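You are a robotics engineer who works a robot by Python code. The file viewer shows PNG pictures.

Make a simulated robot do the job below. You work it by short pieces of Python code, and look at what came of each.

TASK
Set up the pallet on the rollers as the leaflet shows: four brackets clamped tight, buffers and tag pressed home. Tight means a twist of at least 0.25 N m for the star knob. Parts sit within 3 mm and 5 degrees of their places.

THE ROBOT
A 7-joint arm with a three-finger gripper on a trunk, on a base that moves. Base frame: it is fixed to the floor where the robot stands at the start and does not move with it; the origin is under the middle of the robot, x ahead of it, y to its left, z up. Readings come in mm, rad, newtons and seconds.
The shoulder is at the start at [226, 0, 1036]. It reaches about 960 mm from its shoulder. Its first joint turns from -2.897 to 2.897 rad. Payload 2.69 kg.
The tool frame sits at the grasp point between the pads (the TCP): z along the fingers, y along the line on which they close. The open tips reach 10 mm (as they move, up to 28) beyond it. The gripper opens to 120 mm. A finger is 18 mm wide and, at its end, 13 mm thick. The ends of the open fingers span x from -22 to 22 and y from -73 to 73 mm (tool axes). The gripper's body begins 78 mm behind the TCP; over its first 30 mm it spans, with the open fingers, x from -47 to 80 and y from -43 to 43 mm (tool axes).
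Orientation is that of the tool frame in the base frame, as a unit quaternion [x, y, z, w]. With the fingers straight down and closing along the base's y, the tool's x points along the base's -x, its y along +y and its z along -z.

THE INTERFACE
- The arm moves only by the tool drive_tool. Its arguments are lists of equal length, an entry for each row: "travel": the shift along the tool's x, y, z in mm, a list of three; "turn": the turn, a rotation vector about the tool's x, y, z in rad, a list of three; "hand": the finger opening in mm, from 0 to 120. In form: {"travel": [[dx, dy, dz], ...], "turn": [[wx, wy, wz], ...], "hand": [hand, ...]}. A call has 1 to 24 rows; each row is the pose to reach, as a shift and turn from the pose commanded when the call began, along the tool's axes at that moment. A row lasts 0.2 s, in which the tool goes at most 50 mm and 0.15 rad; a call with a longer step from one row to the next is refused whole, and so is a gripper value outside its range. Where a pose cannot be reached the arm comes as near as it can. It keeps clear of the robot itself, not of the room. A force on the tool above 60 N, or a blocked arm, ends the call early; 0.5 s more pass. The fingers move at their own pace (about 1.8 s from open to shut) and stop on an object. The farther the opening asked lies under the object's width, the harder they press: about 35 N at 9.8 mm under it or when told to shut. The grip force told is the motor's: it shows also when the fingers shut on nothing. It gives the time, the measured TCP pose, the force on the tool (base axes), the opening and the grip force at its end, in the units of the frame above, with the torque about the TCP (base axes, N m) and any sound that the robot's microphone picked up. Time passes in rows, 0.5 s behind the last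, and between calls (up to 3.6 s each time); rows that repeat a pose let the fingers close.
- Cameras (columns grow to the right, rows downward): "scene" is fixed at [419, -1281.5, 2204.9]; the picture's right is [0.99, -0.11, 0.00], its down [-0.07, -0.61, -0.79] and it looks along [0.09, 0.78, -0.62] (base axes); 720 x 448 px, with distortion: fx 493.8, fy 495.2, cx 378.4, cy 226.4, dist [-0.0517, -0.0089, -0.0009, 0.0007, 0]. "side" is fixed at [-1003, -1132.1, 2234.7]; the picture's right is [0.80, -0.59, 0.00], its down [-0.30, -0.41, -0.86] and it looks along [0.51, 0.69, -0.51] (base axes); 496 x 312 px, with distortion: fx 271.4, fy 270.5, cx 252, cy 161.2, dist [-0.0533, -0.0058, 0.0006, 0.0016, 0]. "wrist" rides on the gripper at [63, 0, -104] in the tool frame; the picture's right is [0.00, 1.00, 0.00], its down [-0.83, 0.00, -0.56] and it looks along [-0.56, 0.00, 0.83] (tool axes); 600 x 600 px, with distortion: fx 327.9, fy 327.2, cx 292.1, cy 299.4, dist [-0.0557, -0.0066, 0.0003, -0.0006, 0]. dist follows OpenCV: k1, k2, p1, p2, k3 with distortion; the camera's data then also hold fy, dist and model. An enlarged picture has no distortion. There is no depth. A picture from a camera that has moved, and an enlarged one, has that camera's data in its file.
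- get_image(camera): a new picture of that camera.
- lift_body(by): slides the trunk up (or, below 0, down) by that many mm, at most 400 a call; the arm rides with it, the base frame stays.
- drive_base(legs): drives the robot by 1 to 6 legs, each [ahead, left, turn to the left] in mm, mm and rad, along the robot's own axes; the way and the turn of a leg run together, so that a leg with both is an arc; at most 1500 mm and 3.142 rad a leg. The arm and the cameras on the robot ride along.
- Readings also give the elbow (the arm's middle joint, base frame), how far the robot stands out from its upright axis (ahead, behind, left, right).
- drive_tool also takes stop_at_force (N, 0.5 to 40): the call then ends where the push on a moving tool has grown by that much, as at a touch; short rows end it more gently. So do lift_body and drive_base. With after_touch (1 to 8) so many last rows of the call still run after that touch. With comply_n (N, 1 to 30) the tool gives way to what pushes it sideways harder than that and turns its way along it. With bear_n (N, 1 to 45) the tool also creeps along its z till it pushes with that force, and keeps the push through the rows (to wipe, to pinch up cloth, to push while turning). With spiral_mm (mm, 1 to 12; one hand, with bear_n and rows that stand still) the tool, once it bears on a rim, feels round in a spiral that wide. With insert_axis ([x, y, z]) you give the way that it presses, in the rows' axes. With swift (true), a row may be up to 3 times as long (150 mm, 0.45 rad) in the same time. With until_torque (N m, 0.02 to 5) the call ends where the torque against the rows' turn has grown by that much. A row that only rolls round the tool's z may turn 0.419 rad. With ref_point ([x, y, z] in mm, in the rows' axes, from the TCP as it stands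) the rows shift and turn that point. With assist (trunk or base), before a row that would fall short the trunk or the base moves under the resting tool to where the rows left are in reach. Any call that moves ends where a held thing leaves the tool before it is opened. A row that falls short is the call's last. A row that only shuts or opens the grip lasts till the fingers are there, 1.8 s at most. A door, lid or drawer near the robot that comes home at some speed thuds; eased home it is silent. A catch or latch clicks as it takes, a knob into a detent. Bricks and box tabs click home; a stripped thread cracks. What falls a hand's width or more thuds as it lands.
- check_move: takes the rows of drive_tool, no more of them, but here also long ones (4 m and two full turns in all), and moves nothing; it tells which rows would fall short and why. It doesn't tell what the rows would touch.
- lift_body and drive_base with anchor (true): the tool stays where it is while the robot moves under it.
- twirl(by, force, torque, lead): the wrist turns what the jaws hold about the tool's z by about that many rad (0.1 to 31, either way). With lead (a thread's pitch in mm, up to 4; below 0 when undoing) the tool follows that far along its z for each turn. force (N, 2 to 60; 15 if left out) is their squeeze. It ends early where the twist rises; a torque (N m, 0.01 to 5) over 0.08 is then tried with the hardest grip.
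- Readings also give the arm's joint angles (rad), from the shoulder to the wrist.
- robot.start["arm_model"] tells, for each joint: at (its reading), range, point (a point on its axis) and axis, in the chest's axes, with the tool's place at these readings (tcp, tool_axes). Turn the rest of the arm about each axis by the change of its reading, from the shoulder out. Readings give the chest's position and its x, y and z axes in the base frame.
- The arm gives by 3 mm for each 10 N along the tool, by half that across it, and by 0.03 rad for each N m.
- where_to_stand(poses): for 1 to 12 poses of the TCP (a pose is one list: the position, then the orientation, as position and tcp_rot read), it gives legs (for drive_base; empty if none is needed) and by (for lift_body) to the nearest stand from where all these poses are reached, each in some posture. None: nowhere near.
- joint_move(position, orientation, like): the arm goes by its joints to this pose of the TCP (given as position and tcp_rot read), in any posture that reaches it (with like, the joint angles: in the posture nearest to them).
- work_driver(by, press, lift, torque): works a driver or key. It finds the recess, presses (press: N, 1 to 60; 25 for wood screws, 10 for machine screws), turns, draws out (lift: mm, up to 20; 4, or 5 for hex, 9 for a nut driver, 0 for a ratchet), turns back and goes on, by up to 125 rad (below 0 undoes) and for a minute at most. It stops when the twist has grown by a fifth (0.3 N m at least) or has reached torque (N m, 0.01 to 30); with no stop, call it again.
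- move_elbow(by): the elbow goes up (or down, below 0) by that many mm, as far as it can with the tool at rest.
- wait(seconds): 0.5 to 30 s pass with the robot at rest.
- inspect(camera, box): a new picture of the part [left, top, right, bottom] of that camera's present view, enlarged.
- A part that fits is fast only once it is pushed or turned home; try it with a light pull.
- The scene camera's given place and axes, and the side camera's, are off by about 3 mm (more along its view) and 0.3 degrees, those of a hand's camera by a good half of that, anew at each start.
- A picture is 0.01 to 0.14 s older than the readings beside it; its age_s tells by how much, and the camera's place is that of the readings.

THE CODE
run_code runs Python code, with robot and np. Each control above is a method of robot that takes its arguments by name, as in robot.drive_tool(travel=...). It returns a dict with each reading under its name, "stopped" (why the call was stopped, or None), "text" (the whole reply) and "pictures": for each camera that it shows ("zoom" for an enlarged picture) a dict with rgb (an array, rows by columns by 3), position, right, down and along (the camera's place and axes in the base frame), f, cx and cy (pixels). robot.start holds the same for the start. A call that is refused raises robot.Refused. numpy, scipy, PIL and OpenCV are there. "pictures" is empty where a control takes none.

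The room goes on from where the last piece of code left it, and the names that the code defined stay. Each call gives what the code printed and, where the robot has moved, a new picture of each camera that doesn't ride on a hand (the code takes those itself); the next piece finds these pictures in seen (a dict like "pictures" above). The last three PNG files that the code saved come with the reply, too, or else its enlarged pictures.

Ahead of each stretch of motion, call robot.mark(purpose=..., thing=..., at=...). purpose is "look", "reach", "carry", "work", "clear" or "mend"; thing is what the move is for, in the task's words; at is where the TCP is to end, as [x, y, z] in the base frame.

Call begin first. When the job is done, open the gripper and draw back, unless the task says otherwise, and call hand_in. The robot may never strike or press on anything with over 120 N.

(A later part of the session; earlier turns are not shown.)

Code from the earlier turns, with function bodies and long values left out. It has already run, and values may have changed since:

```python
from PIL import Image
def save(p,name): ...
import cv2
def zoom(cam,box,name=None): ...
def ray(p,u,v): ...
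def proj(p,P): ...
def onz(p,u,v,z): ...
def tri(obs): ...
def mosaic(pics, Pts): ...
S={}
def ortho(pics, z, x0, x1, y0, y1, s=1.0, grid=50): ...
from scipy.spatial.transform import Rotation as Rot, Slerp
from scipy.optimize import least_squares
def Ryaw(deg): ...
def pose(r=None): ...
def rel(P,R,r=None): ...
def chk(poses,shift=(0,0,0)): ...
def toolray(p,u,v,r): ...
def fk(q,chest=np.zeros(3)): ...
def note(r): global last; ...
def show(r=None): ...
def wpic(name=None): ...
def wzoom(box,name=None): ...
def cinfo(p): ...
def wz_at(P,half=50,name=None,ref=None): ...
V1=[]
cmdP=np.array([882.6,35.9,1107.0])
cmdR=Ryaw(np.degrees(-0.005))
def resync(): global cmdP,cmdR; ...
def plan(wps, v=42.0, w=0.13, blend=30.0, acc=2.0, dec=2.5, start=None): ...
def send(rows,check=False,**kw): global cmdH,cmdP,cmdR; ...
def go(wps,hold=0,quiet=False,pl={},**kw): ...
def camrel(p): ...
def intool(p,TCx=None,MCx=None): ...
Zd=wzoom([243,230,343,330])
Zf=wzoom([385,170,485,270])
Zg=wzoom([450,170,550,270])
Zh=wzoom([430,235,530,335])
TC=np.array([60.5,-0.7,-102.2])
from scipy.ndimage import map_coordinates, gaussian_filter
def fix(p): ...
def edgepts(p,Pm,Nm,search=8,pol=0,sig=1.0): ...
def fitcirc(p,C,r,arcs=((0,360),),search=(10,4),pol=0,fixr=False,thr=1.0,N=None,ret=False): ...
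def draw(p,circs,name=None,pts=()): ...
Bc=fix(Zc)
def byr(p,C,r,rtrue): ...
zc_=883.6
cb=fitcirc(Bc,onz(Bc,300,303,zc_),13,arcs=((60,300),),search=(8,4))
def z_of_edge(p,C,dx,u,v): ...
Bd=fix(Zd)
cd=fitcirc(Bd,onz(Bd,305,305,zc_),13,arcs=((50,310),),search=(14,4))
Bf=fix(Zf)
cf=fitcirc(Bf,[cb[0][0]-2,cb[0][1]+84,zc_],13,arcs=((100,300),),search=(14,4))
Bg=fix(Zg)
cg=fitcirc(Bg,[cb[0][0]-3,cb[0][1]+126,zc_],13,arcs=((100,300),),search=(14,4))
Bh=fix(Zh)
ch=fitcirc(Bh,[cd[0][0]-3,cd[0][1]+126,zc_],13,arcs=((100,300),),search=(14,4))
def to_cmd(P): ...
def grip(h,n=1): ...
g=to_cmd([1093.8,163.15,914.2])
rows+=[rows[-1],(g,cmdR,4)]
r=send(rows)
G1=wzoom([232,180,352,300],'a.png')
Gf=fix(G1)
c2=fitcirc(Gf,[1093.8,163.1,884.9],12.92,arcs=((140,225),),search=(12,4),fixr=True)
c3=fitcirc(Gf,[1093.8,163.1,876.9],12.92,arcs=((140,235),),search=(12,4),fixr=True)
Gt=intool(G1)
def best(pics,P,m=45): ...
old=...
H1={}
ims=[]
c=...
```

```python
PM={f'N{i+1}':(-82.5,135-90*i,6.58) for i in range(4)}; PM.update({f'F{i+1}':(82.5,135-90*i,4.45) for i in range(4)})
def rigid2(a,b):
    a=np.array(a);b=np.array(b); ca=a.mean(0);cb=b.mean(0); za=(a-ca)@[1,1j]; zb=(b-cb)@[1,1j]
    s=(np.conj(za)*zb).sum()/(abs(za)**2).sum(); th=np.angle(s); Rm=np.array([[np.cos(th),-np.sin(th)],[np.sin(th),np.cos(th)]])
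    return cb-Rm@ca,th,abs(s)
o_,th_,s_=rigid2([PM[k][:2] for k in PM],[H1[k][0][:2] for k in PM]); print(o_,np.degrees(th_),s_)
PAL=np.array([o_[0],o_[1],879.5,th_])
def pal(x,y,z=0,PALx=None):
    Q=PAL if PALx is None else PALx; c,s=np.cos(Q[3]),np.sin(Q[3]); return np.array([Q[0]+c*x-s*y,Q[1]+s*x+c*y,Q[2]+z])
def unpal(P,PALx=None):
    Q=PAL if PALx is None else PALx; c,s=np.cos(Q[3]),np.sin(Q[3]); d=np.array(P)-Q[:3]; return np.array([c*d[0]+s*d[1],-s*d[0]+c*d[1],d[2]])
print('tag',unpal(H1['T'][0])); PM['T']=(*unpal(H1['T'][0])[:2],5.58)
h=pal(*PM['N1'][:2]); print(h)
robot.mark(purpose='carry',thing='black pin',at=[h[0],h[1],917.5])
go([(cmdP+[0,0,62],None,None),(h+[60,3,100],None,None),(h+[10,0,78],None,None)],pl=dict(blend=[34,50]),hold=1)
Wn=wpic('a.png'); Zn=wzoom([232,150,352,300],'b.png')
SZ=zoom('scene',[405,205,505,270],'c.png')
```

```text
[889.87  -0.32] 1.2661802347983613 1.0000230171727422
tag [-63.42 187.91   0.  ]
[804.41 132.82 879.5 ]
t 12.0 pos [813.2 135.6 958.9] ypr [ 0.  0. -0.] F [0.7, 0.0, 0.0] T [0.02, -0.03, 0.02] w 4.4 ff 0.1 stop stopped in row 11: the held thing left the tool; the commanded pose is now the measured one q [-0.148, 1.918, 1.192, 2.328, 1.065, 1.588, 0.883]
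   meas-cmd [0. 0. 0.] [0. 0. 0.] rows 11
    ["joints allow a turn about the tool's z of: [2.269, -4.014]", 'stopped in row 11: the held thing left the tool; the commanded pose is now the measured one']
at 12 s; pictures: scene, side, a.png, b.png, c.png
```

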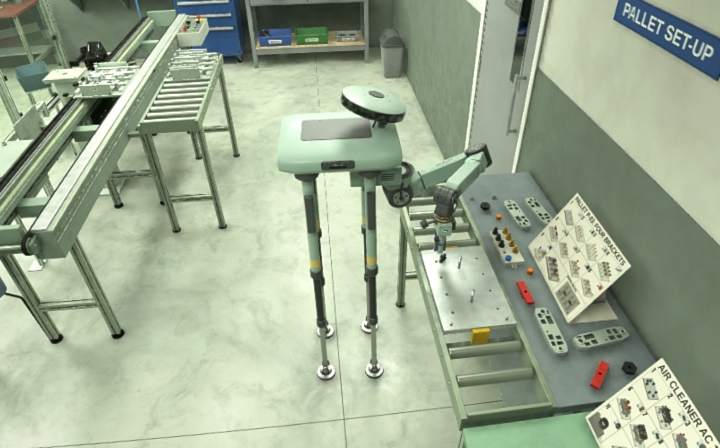

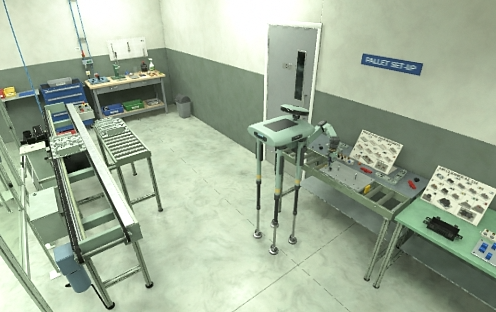

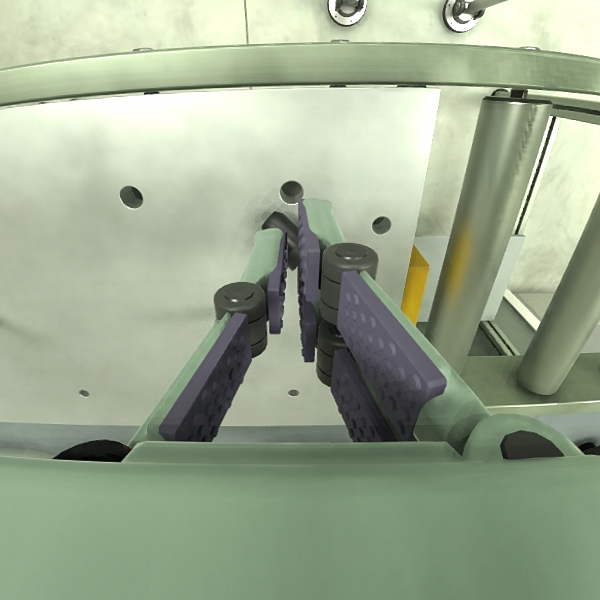

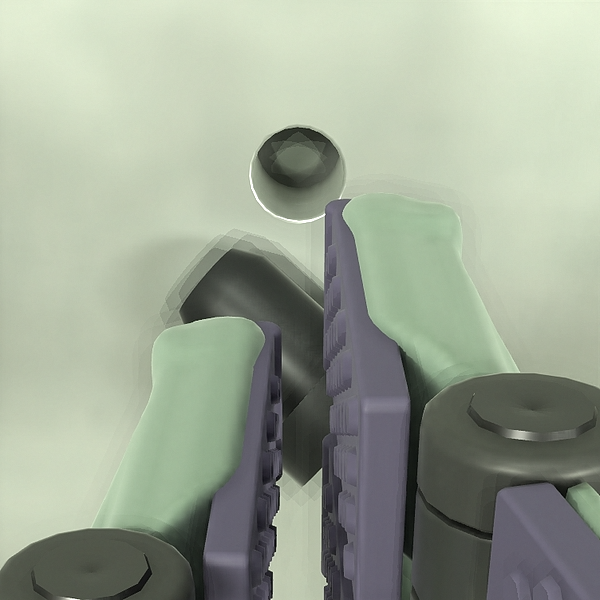

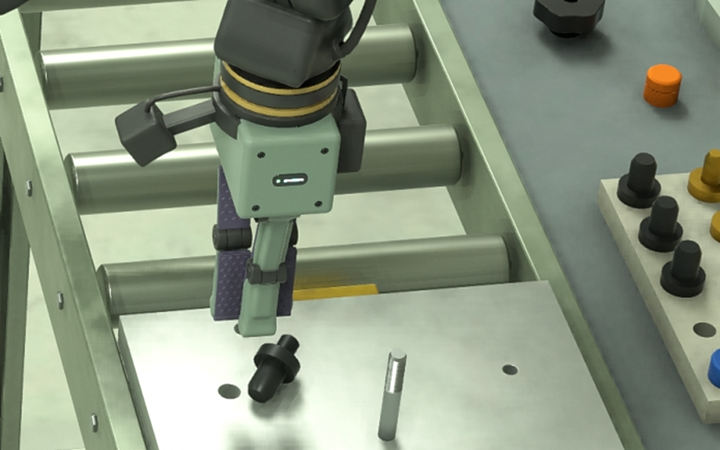

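```python
SP=zoom('scene',[425,247,461,270],'a.png'); print(SP['f'])
SD=zoom('side',[335,165,375,190],'b.png')
Zp=wzoom([240,185,340,285],'c.png')
Vn=[wzoom([u-50,v-50,u+50,v+50]) for u,v in [(291,190),(131,197),(381,225),(84,392),(293,392)]]
print(cmdP,pose()[0])
```

```text
7069.9
[813.2 135.6 958.9] [813.2 135.6 958.9]
at 12 s; pictures: a.png, b.png, c.png
```

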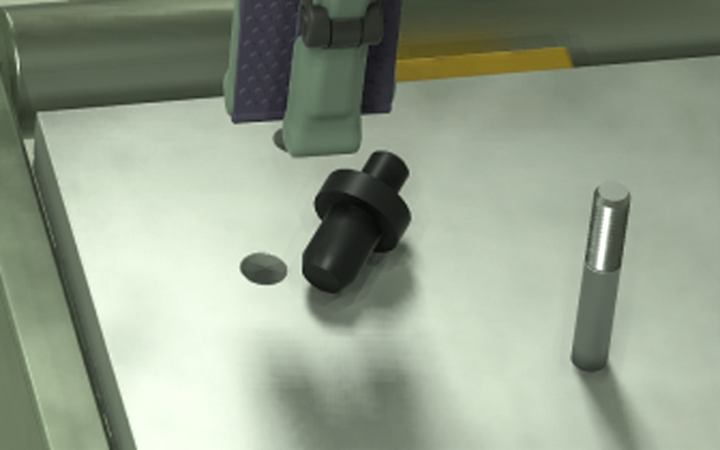

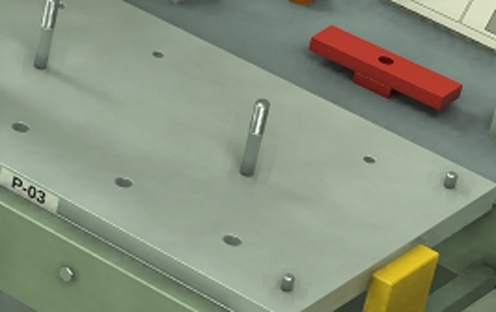

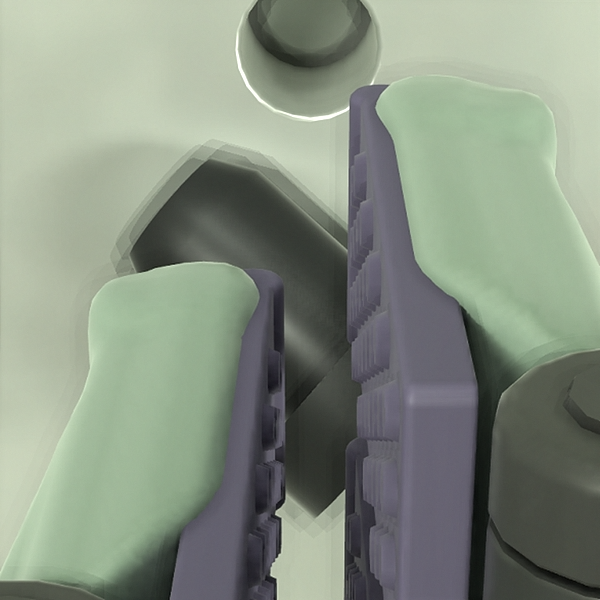

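```python
# pallet model from the first view, frame along the rows of holes
d=(H1['N1'][0]-H1['N4'][0]+H1['F1'][0]-H1['F4'][0]); th_=np.arctan2(-d[0],d[1]); PAL[3]=th_
for k in H1: print(k,unpal(H1[k][0]))
PM={f'N{i+1}':(-82.5,135-90*i+1.0,6.58) for i in range(4)}; PM.update({f'F{i+1}':(82.5,135-90*i-1.0,4.45) for i in range(4)}); PM['T']=(*unpal(H1['T'][0])[:2],5.58)
def regpal(pics,keys,PAL0=None,search=(22,5),verbose=True):
    Q=(PAL if PAL0 is None else PAL0).copy(); obs=[]
    for k in keys:
        P=pal(*PM[k][:2],0,Q); p=best(pics,P,30)
        if p is None: continue
        c=fitcirc(p,P,PM[k][2],search=search); u,v=proj(p,c[0])
        if verbose: print('  ',k,c[0],round(c[1],2),c[2])
        if c[2]>0.6: obs.append((k,p,u,v))
    def f(x):
        return np.r_[np.concatenate([proj(p,pal(*PM[k][:2],0,x))-[u,v] for k,p,u,v in obs]),(x[2]-Q[2])*0.5,(x[3]-Q[3])*200]
    s=least_squares(f,Q,x_scale=[1,1,1,.01]); 
    if verbose: print('  pallet',s.x[:3],np.degrees(s.x[3]),'res',s.fun[:-2])
    return s.x
Vnf=[fix(p) for p in Vn]
PALn=regpal(Vnf,['N1','N2','T','F1','F2']); print(PAL[:3],np.degrees(PAL[3]))
# scene camera -> pallet frame
obs=[]
for key,lst in dict(d=dict(T=(199,104),N1=(186.5,158),N2=(217,252),N3=(250,353),F1=(428,139.5),F2=(467,232),F3=(510,331.5),F4=(555,439)),e=dict(N3=(190,84.5),N4=(225.5,193),F3=(448,63),F4=(493.5,170))).items():
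    for k,(u,v) in lst.items():
        p=S[key]; c=fitcirc(p,onz(p,u,v,885),PM[k][2],search=(4,3)); obs.append((k,p,*proj(p,c[0])))
def camfix(p,x):
    q=dict(p); Rr=Rot.from_rotvec(x[3:]); q['position']=np.array(p['position'])+x[:3]
    for k in ('right','down','along'): q[k]=Rr.apply(p[k])
    return q
f=lambda x:np.r_[np.concatenate([proj(camfix(p,x),pal(*PM[k][:2]))-[u,v] for k,p,u,v in obs])/0.4,x[:3]/5,x[3:]/0.006]
s=least_squares(f,np.zeros(6),x_scale=[1,1,1,.001,.001,.001]); XS=s.x; print(XS[:3],XS[3:]*1000,s.fun[:-6]*0.4)
sfix=lambda p:camfix(p,XS)
```

```text
N1 [-82.54 136.1    0.  ]
N2 [-82.51  46.     0.  ]
N3 [-82.45 -44.06   0.  ]
N4 [ -82.46 -134.11    0.  ]
F1 [ 82.52 133.97   0.  ]
F2 [82.53 43.95  0.  ]
F3 [ 82.47 -45.98   0.  ]
F4 [  82.44 -135.87    0.  ]
T [-62.52 188.21   0.  ]
   N1 [803.66 134.84 879.5 ] 6.41 0.87
   N2 [805.9   45.01 879.5 ] 6.44 0.84
   T [822.23 187.39 879.5 ] 5.48 0.8
   F1 [968.04 137.23 879.5 ] 4.36 1.0
  pallet [889.76   1.01 879.06] 1.496493895958839 res [-0.23 -0.56  0.67  0.55  0.15 -0.52 -0.81  0.81]
[889.87  -0.32 879.5 ] 1.5407614227167392
[ 4.15 -5.72 -2.38] [-4.84 -3.36  8.79] [-0.26 -0.25  0.05  0.02  0.15  0.07  0.13  0.04 -0.09  0.02  0.07 -0.03  0.04 -0.01  0.19  0.    0.    0.03  0.1   0.03 -0.22  0.08 -0.16  0.  ]
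at 12 s; pictures: none, as the robot has not moved
```

```python
def ringpts(C,ax,a,r,n=48):
    ax=np.array(ax,float); e1=np.cross(ax,[0.3,0.5,0.81]); e1/=np.linalg.norm(e1); e2=np.cross(ax,e1); t=np.linspace(0,2*np.pi,n,endpoint=False)
    return np.array(C)+a*ax+r*(np.cos(t)[:,None]*e1+np.sin(t)[:,None]*e2)
def hulls(p,C,ax,parts):
    return [cv2.convexHull(proj(p,np.vstack([ringpts(C,ax,a,r) for a,r in prof])).astype(np.float32))[:,0,:].astype(float) for prof in parts]
def sdist(hs,pts):
    out=[]
    for h in hs:
        e=np.roll(h,-1,0)-h; n=np.stack([e[:,1],-e[:,0]],1); n/=np.linalg.norm(n,axis=1)[:,None]+1e-12
        if ((h-h.mean(0))*n).sum()<0: n=-n
        out.append(((pts[:,None,:]-h[None])*n[None]).sum(-1).max(1))
    return np.min(out,0)
def drawh(p,hs,name=None,pts=None,sc=1):
    im=cv2.resize(p['rgb'],None,fx=sc,fy=sc,interpolation=cv2.INTER_CUBIC) if sc!=1 else p['rgb'].copy()
    for h in hs: cv2.polylines(im,[np.round(((h+.5)*sc-.5)*16).astype(np.int32)],True,(255,0,255),1,cv2.LINE_AA,4)
    if pts is not None:
        for u,v in pts: cv2.circle(im,(int(u*sc),int(v*sc)),1,(0,255,255),-1)
    if name: Image.fromarray(im).save(name)
    return im
def pinparts(L=12,top=25,cone=4,rs=8,rl=6): return [[(-4-L,rl-1),(-3-L,rl),(-4,rl)],[(-4,12.95),(4,12.95)],[(4,rs),(top-cone,rs),(top,rs-2)]]
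def axis(az,el): return np.array([np.cos(el)*np.cos(az),np.cos(el)*np.sin(az),np.sin(el)])
g=SP['rgb'].astype(float).mean(2); m=(g<85).astype(np.uint8); m[:145]=0; m[:,:295]=0; m[:,430:]=0; m[300:]=0
cs,_=cv2.findContours(m,cv2.RETR_EXTERNAL,cv2.CHAIN_APPROX_NONE); ct=max(cs,key=len)[::4,0,:].astype(float)
SPf=sfix(SP); Zpf=fix(Zp); off=np.r_[PALn[:3]-PAL[:3]]
wp=np.array([(131,254),(150,228),(180,193),(208,161),(235,165),(257,171),(290,198),(320,224),(345,245),(141,269),(290,493),(313,516),(330,500),(343,487)],float)
def fpin(x):
    parts=pinparts(*x[5:8]); ax=axis(x[3],x[4])
    return np.r_[(sdist(hulls(SPf,x[:3],ax,parts),ct)+0.5)/3,sdist(hulls(Zpf,x[:3]+off,ax,parts),wp)]
s=least_squares(fpin,[833,143,893,np.radians(-135),-0.3,12,25,4],x_scale=[1,1,1,.05,.05,1,1,1],loss='soft_l1',diff_step=1e-4)
x=s.x; print(x[:3],np.degrees(x[3:5]),x[5:],np.abs(s.fun).mean()); XP=x.copy()
drawh(SPf,hulls(SPf,x[:3],axis(*x[3:5]),pinparts(*x[5:])),'a.png',ct); drawh(Zpf,hulls(Zpf,x[:3]+off,axis(*x[3:5]),pinparts(*x[5:])),'b.png',wp)
# stud height
for nm,(ub,vb),(ut,vt) in [('s1',(589.5,358),(612,191))]:
    B_=onz(SPf,ub,vb,879.5); print(B_,unpal(B_)); d=ray(SPf,ut,vt); o=SPf['position']; t=np.linalg.lstsq(d[:2,None],(pal(0,90)-o)[:2],rcond=None)[0]; print(o+t*d)
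```

```text
[832.33 139.86 891.41] [-126.91  -19.52] [14.13 25.08  4.06] 1.0600991362922416
[885.72  88.83 879.5 ] [-1.75 89.23  0.  ]
[885.78  90.21 939.31]
at 12 s; pictures: a.png, b.png
```

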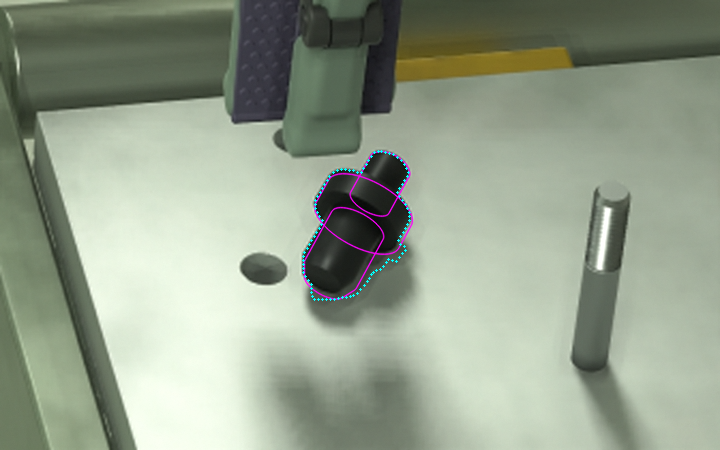

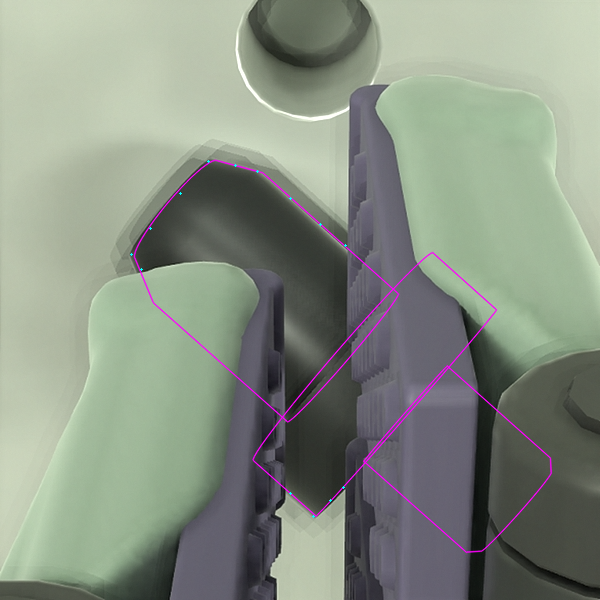

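```python
def Rlean(yaw,lean):  # camera side leaning down by lean
    return Ryaw(yaw)*Rot.from_euler('y',-lean,degrees=True)
Rg=Rlean(53,25); print(Rg.as_matrix().T)
O=np.array([832.3,140.5,893.0]); Ot=np.array([6.5,0,21.5])
Pg=O-Rg.apply(Ot); Ppre=Pg-35*Rg.apply([0,0,1]); print(Pg,Ppre)
dirn=np.array([np.cos(np.radians(53)),np.sin(np.radians(53)),0]); stud1=pal(-1.75,90,60)
Os=stud1+19.5*dirn
print(send([(Ppre,Rg,44),(Pg,Rg,44),(Pg+[0,0,70],Rg,23),(Os+[0,0,20]-Rg.apply(Ot),Rg,23),(Os+[0,0,-13]-Rg.apply(Ot),Rg,23),(Os+[0,0,30],Ryaw(53),23),(pal(-82.5,136,40),Ryaw(53),23)],check=True))
```

```text
[[-0.55 -0.72 -0.42]
 [-0.8   0.6   0.  ]
 [ 0.25  0.34 -0.91]]
[830.38 137.95 915.23] [821.48 126.13 946.95]
every row is in reach
at 12 s; pictures: scene, side
```

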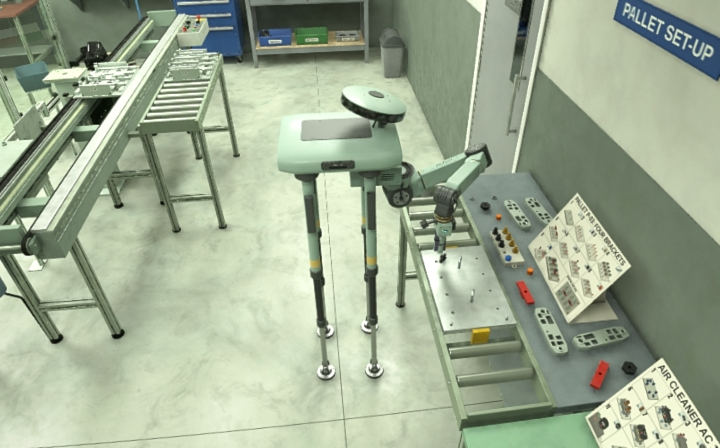

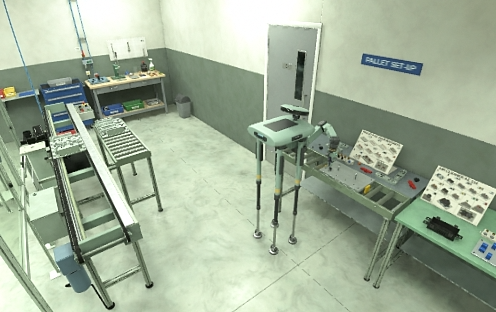

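```python
robot.mark(purpose='mend',thing='black pin',at=Pg.tolist())
go([(Ppre,Rg,44)],hold=2)
Wm=wpic('a.png'); Zm=wz_at(O,50,'b.png',Wm)
SP2=zoom('scene',[405,220,485,280],'c.png')
```

```text
t 14.5 pos [822.4 125.1 948.2] ypr [ 55.66 -14.43  20.57] F [-0.4, -0.2, 0.3] T [0.02, 0.0, 0.0] w 43.5 ff 0.1 stop None q [0.18, 2.037, 1.445, 2.162, 1.054, 1.843, -0.129]
   meas-cmd [ 0.92 -1.03  1.25] [2.56 5.12 1.69] rows 12
    ['mean force: [-0.2, -0.1, 0.21]', "joints allow a turn about the tool's z of: [3.142, -2.793]"]
at 15 s; pictures: scene, side, a.png, b.png, c.png
```

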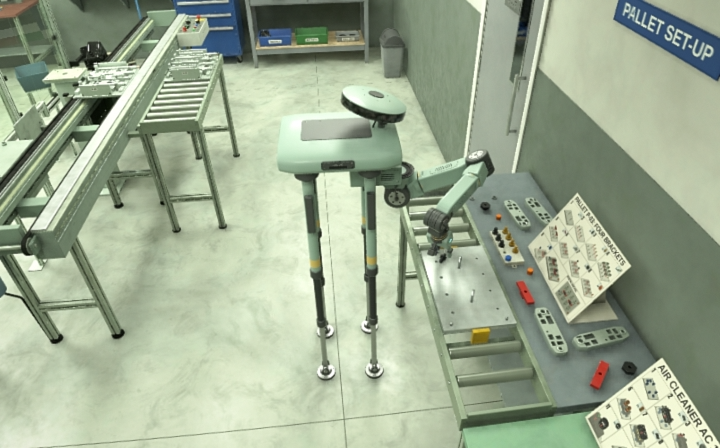

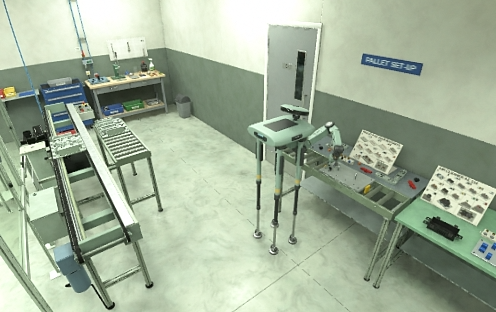

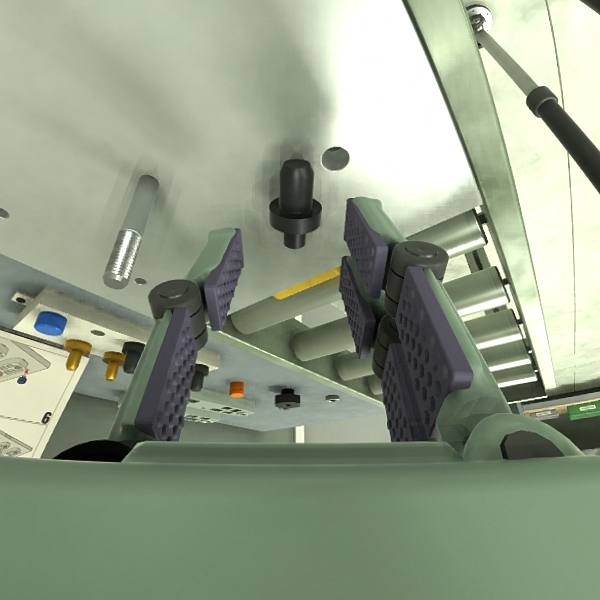

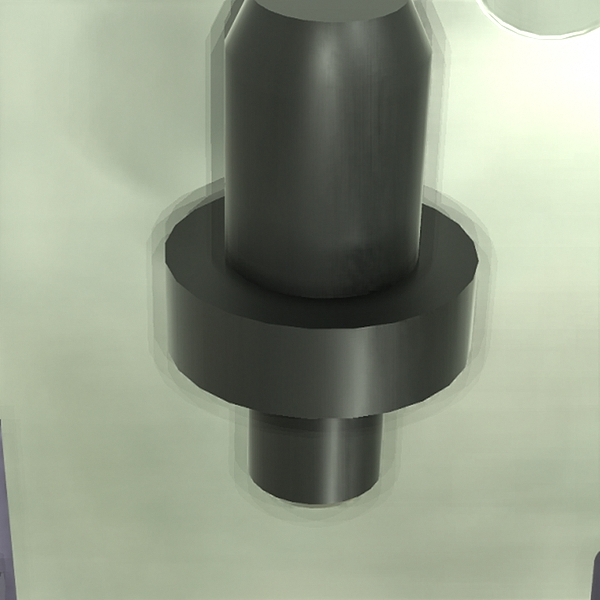

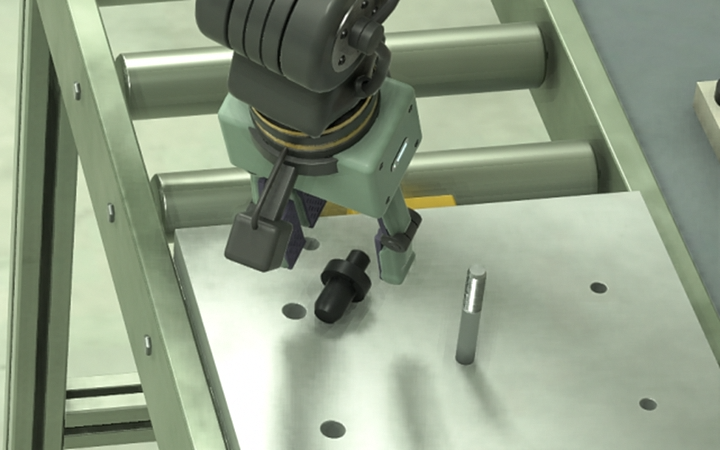

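```python
Zm=wzoom([240,148,350,258]); Zmf=fix(Zm)
def contour(mask,seed=None,step=4):
    cs,_=cv2.findContours(mask.astype(np.uint8),cv2.RETR_EXTERNAL,cv2.CHAIN_APPROX_NONE); return max(cs,key=len)[::step,0,:].astype(float)
g=Zm['rgb'].astype(float).mean(2); m=g<95; m[:,:150]=0; m[:,450:]=0
ct=contour(cv2.morphologyEx(m.astype(np.uint8),cv2.MORPH_CLOSE,np.ones((9,9))))
def fpin(x):
    return sdist(hulls(Zmf,x[:3],axis(x[3],x[4]),pinparts(*x[5:8])),ct)+0.5
s=least_squares(fpin,np.r_[O,XP[3],-0.29,14,25,4],x_scale=[1,1,1,.05,.05,1,1,1],loss='soft_l1',diff_step=1e-5)
x=s.x; print(x[:3],np.degrees(x[3:5]),x[5:],np.abs(s.fun).mean()); XP2=x.copy()
drawh(Zmf,hulls(Zmf,x[:3],axis(*x[3:5]),pinparts(*x[5:])),'a.png',ct)
Vm=[fix(wzoom([u-50,v-50,u+50,v+50])) for u,v in [(335,158),(141,270),(50,214),(147,190)]]
PALm=regpal(Vm,['N1','F1','F2'])
save(Vm[1],'b.png'); save(Vm[3],'c.png')
Rt=Zmf['Rt']; print('in tool',Rt.inv().apply(x[:3]-pose()[0]),Rt.inv().apply(axis(*x[3:5])))
```

```text
[834.03 143.2  891.68] [-127.85  -12.66] [14.81 25.96  4.35] 1.6353178729396032
   N1 [805.14 135.92 879.5 ] 6.78 0.78
   F1 [971.59 138.24 879.5 ] 4.38 0.9
  pallet [890.8    1.34 880.68] 1.4914524653092975 res [-0.03 -0.01  0.04 -0.02]
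in tool [ 4.33  1.37 60.31] [ 0.98  0.02 -0.21]
at 15 s; pictures: a.png, b.png, c.png
```

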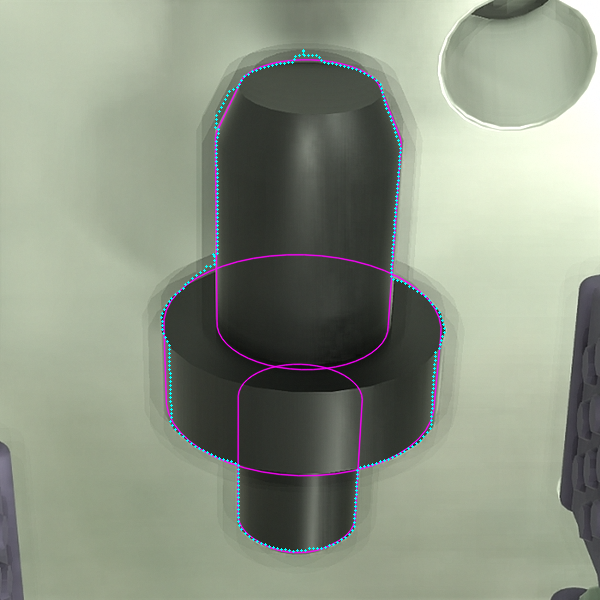

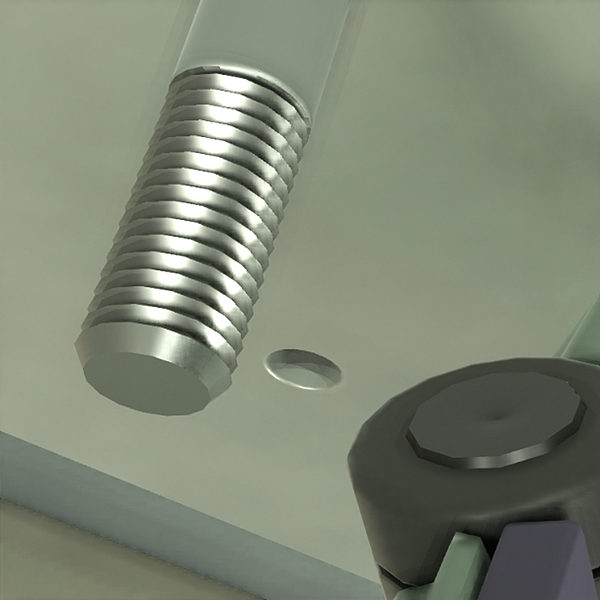

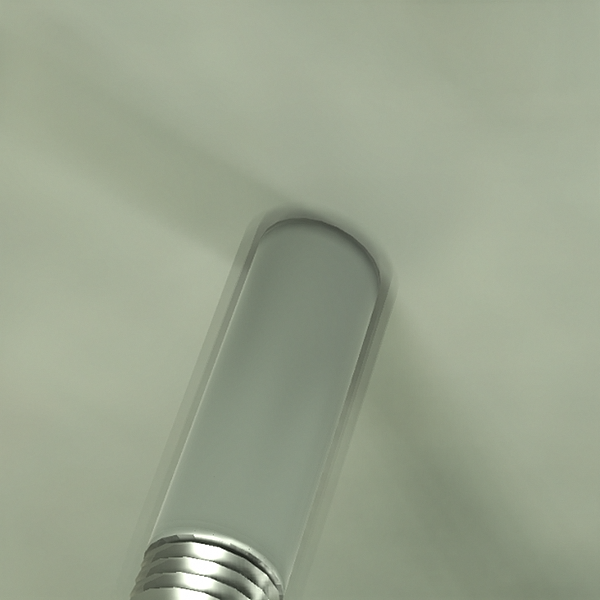

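```python
def silpts(hs,step=5):
    P=[];N=[]
    for i,h in enumerate(hs):
        e=np.roll(h,-1,0)-h; L=np.linalg.norm(e,axis=1); n=np.stack([e[:,1],-e[:,0]],1)/(L[:,None]+1e-12)
        if ((h-h.mean(0))*n).sum()<0: n=-n
        c=np.r_[0,np.cumsum(L)]; t=np.arange(0,c[-1],step); j=np.searchsorted(c,t,side='right')-1
        q=h[j]+e[j]*((t-c[j])/L[j])[:,None]; ok=np.ones(len(q),bool)
        oth=[g for k,g in enumerate(hs) if k!=i]
        if oth: ok=sdist(oth,q)>3
        P.append(q[ok]);N.append(n[j][ok])
    return np.vstack(P),np.vstack(N)
def edges2d(p,uv,n,search,pol=0,sig=0.8):
    im=gaussian_filter(p['rgb'].astype(float),(sig,sig,0)); ts=np.arange(-search,search+.01,0.25); h,w=im.shape[:2]
    q=uv[:,None,:]+ts[None,:,None]*n[:,None,:]
    pr=np.stack([map_coordinates(im[...,c],[q[...,1],q[...,0]],order=1,mode='nearest') for c in range(3)],-1)
    g=np.gradient(pr,axis=1)*4; m=np.linalg.norm(g,axis=2) if pol==0 else np.maximum(0,pol*g.sum(2))/1.73
    m=gaussian_filter(m,(0,1.5)); i=np.argmax(m[:,2:-2],1)+2; k=np.arange(len(uv))
    ins=(q.min((1,2))>1)&(q[...,0].max(1)<w-2)&(q[...,1].max(1)<h-2)
    return q[k,i],m[k,i]*ins
def fitsil(p,model,x0,scale,prior=None,search=(10,5,3),pol=0,thr=4,mask=None):
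    x=np.array(x0,float)
    for s_ in search:
        uv,n=silpts(model(p,x)); q,m=edges2d(p,uv,n,s_,pol); ok=m>thr
        if mask is not None: ok&=mask(uv)
        q=q[ok]; x1=x.copy(); sc=np.array(scale,float)
        f=lambda y:np.r_[sdist(model(p,x1+y*sc),q),prior(x1+y*sc) if prior else []]
        def jac(y):
            f0=f(y); return np.stack([(f(y+0.02*e)-f(y-0.02*e))/0.04 for e in np.eye(len(y))],1)
        s=least_squares(f,np.zeros(len(x)),jac=jac,loss='soft_l1' if s_>4 else 'cauchy',f_scale=0.7); x=x1+s.x*sc
    r=s.fun[:len(q)]
    return x,q,(round(float(np.median(np.abs(r))),2),round(float(np.mean(np.abs(r)<1)),2),len(q))
model=lambda p,x:hulls(p,x[:3],axis(x[3],x[4]),pinparts(*x[5:10]))
x,q,ql=fitsil(Zmf,model,np.r_[XP2[:4],-0.285,14,25,4,7.95,6],[1,1,1,.05,.05,1,1,1,.3,.3],pol=1)
print(x[:3],np.degrees(x[3:5]),x[5:],ql); XP2=x.copy(); drawh(Zmf,model(Zmf,x),'a.png',q)
print('in tool',Rt.inv().apply(x[:3]-pose()[0]),Rt.inv().apply(axis(*x[3:5])))
print('lowest rim',ringpts(x[:3],axis(*x[3:5]),4,12.95)[:,2].min(),ringpts(x[:3],axis(*x[3:5]),x[6]-x[7],x[8])[:,2].min())
cst=fitcirc(Vm[1],onz(Vm[1],144,385,940.6),3.8,search=(10,4)); print('stud top',cst,unpal(cst[0],PALm))
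cb=fitcirc(Vm[3],pal(-1.75,90,0,PALm),5,arcs=((150,290),),search=(20,5)); print('stud foot',cb,unpal(cb[0],PALm))
draw(Vm[1],[cst],'b.png');draw(Vm[3],[cb],'c.png');
```

```text
[832.68 141.38 894.18] [-128.14  -15.89] [13.99 25.16  4.33  7.92  5.9 ] (0.23, 0.87, 259)
in tool [ 5.33  1.36 57.08] [ 0.99  0.02 -0.16]
lowest rim 880.6345478400137 880.8674990611453
stud top (array([889.22,  91.31, 940.6 ]), np.float64(4.047934221995155), np.float64(0.98)) [ 0.76 89.98 59.92]
stud foot (array([886.35,  90.21, 880.68]), np.float64(5.0185186020142885), np.float64(1.0)) [-2.13 88.96  0.  ]
at 15 s; pictures: a.png, b.png, c.png
```

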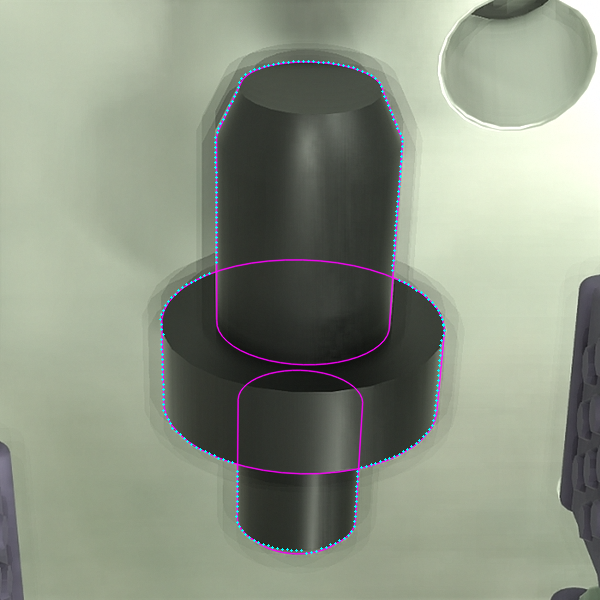

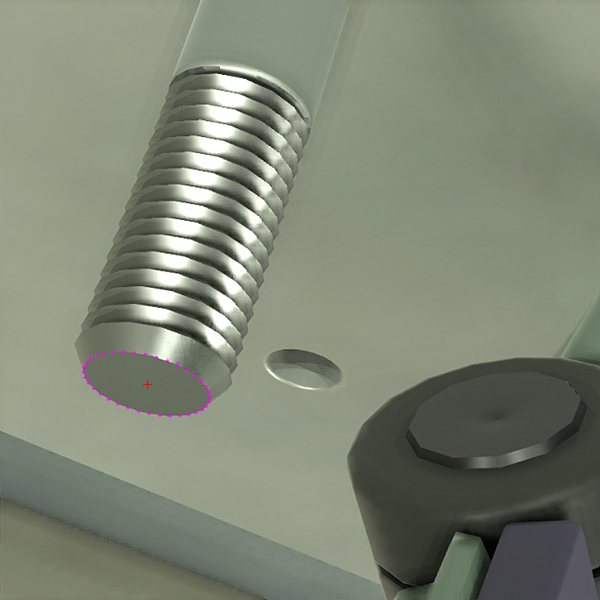

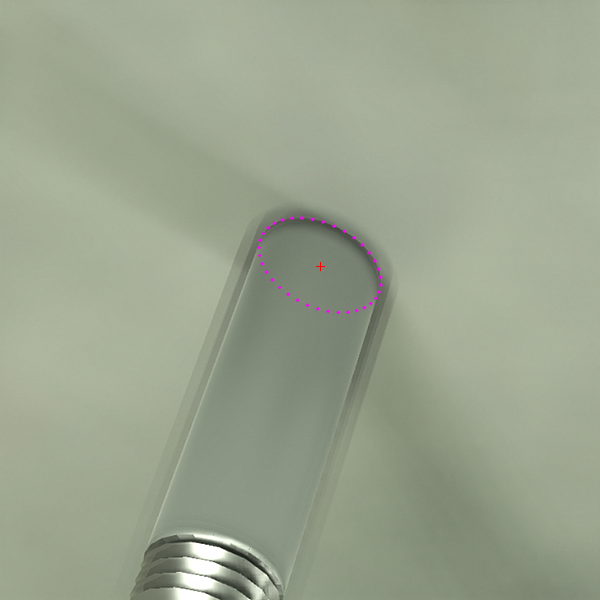

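```python
STUD1=np.array([-2.1,89.0,61.2])
O=XP2[:3].copy()
Pg=cmdP+Rt.apply(np.array([5.33,1.36,57.08])-Ot)
Rg2=Rot.from_euler('z',-1.1,degrees=True)*cmdR
robot.mark(purpose='mend',thing='black pin',at=Pg.tolist())
rows=plan([(Pg,Rg2,38)],v=16); rows+=[rows[-1],(Pg,Rg2,22.5),(Pg,Rg2,22.5)]
r=send(rows); show(); print(r.get('mean force'))
Zq=wzoom([230,170,350,290],'a.png'); Wq=wpic('b.png')
SP2=zoom('scene',[405,220,485,280],'c.png')
```

```text
t 16.6 pos [829.4 138.5 917.6] ypr [ 54.34 -14.56  20.35] F [-1.2, -0.2, 3.4] T [0.04, 0.08, 0.01] w 25.4 ff 8.5 stop None q [0.148, 2.0, 1.492, 2.231, 1.121, 1.801, -0.122]
[-1.19, 0.13, 3.38]
at 17 s; pictures: scene, side, a.png, b.png, c.png
```

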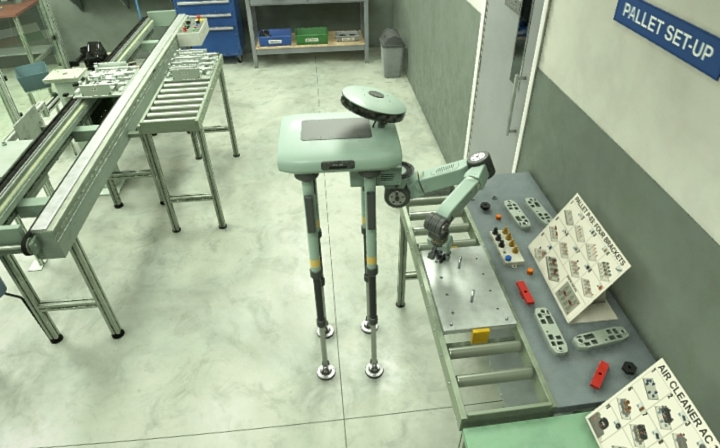

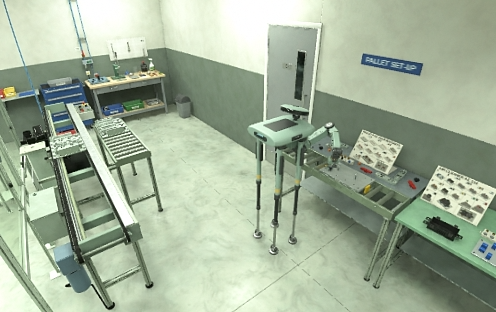

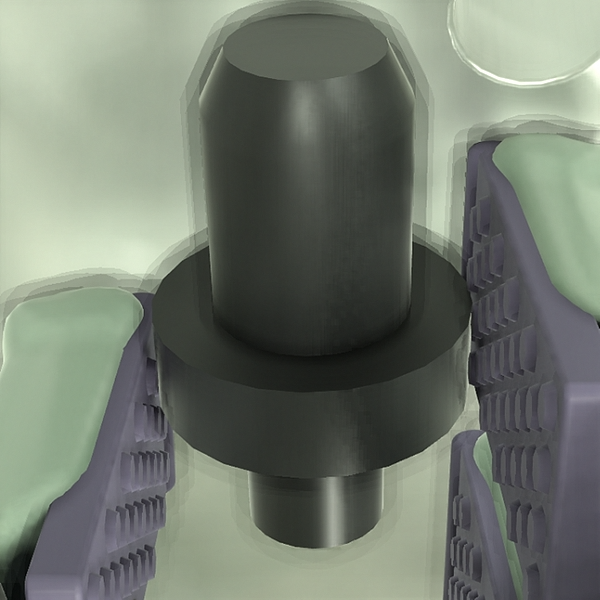

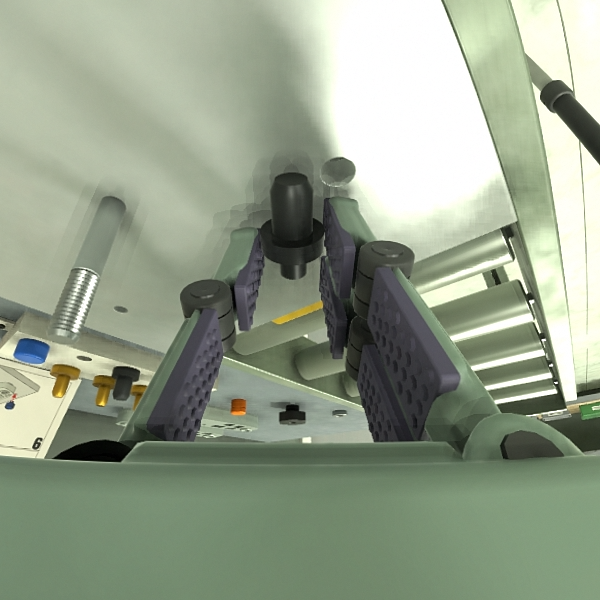

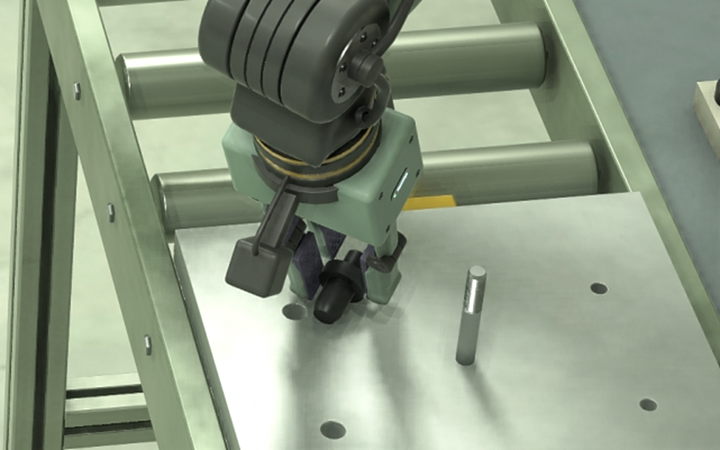

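```python
PP=pinparts(14,25.1,4.2,7.93,5.9)
def inhand(pic,x0,name=None,search=(14,6,3),mask=None,parts=None):
    # pin pose in the tool frame: centre, swing about y (0 = along +x, 90 = up the fingers), side angle
    pt=intool(pic); parts=parts or PP
    ax=lambda x:np.array([np.cos(x[3])*np.cos(x[4]),np.sin(x[4]),-np.sin(x[3])*np.cos(x[4])])
    mdl=lambda p,x:hulls(p,x[:3],ax(x),parts)
    x,q,ql=fitsil(pt,mdl,x0,[1,1,1,.05,.05],pol=1,search=search,mask=mask)
    print('in hand',x[:3],np.degrees(x[3:]),ql)
    if name: drawh(pt,mdl(pt,x),name,q)
    return x
X0=inhand(Zq,[6.5,0,22,np.radians(9),0],'a.png')
go([(cmdP+[0,0,8],None,None)],pl=dict(v=8),hold=1)
Zq2=wzoom([230,170,350,290]); X1=inhand(Zq2,X0,'b.png')
r=note(robot.wait(seconds=2)); print(r['mean force'],r['width'],r['finger_force'])
Zq3=wzoom([230,170,350,290]); X2=inhand(Zq3,X1,'c.png')
```

```text
in hand [ 6.81 -0.16 22.89] [ 9.2  -1.41] (0.51, 0.72, 281)
t 17.6 pos [829.2 139.1 923.2] ypr [ 54.43 -14.92  20.18] F [-0.3, 0.4, -1.3] T [0.0, -0.03, 0.03] w 25.4 ff 8.7 stop None q [0.14, 2.009, 1.475, 2.231, 1.108, 1.81, -0.12]
   meas-cmd [-0.72 -0.75  0.02] [ 1.33  4.23 -1.44] rows 4
    ["joints allow a turn about the tool's z of: [3.142, -2.967]"]
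in hand [ 6.81 -0.17 22.88] [ 9.2  -1.44] (0.43, 0.71, 281)
[0.05, -0.1, -0.73] 25.4 8.6
in hand [ 6.82 -0.17 22.87] [ 9.21 -1.43] (0.43, 0.72, 281)
at 20 s; pictures: scene, side, a.png, b.png, c.png
```

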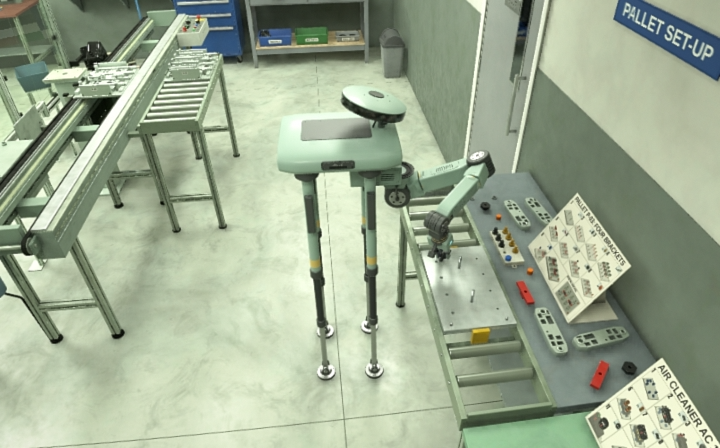

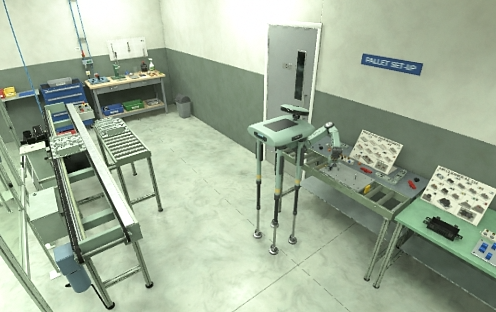

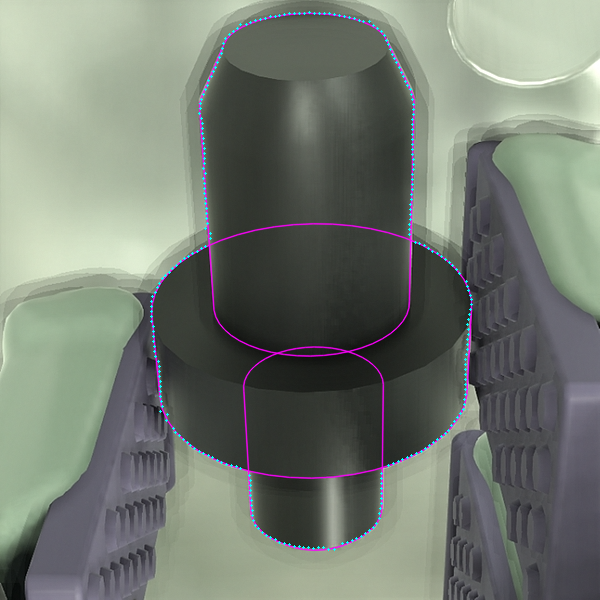

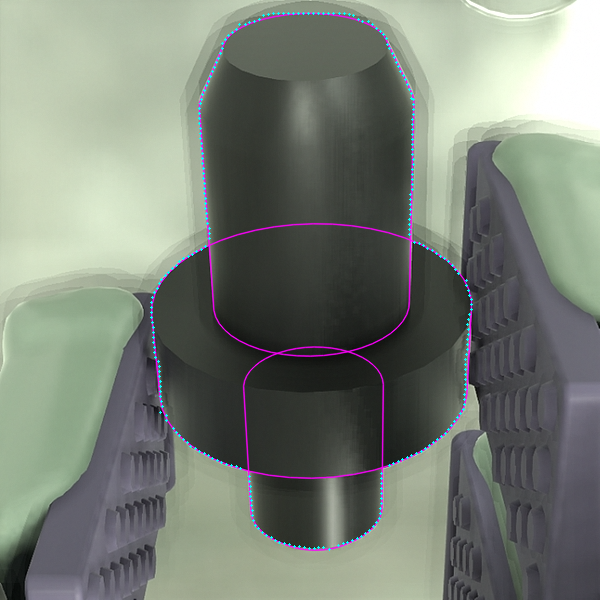

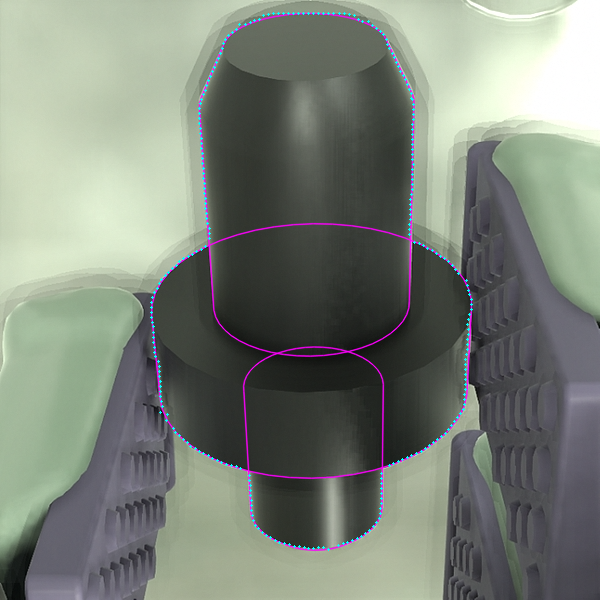

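```python
Ot=X2[:3].copy()
dirn=-cmdR.apply([1,0,0]); dirn[2]=0; dirn/=np.linalg.norm(dirn)
stud1=pal(*STUD1,PALm); print(stud1,dirn)
Os=stud1+19.3*dirn
Ph=Os+[0,0,21]-cmdR.apply(Ot)
robot.mark(purpose='mend',thing='black pin',at=(Ph-[0,0,33]).tolist())
go([(np.r_[cmdP[:2],Ph[2]+4],None,None),(Ph,None,None)],pl=dict(v=22,blend=25),hold=1)
Wq=wpic('b.png'); Zq4=wzoom([230,170,350,290]); X3=inhand(Zq4,X2,'a.png')
Zs=fix(wzoom([220,60,370,210],'c.png'))
```

```text
[886.38  90.25 941.88] [0.62 0.79 0.  ]
t 21.8 pos [896.1 101.2 986. ] ypr [ 54.63 -14.98  19.99] F [-0.1, 0.2, -0.8] T [0.02, -0.01, 0.02] w 25.4 ff 8.5 stop None q [0.103, 2.037, 1.414, 1.983, 1.138, 1.948, 0.127]
   meas-cmd [ 0.09 -1.6  -0.49] [-2.96  2.14  1.29] rows 10
    ["joints allow a turn about the tool's z of: [2.793, -3.142]"]
in hand [ 6.84 -0.16 22.82] [ 9.22 -1.36] (0.38, 0.83, 265)
at 22 s; pictures: scene, side, b.png, a.png, c.png
```

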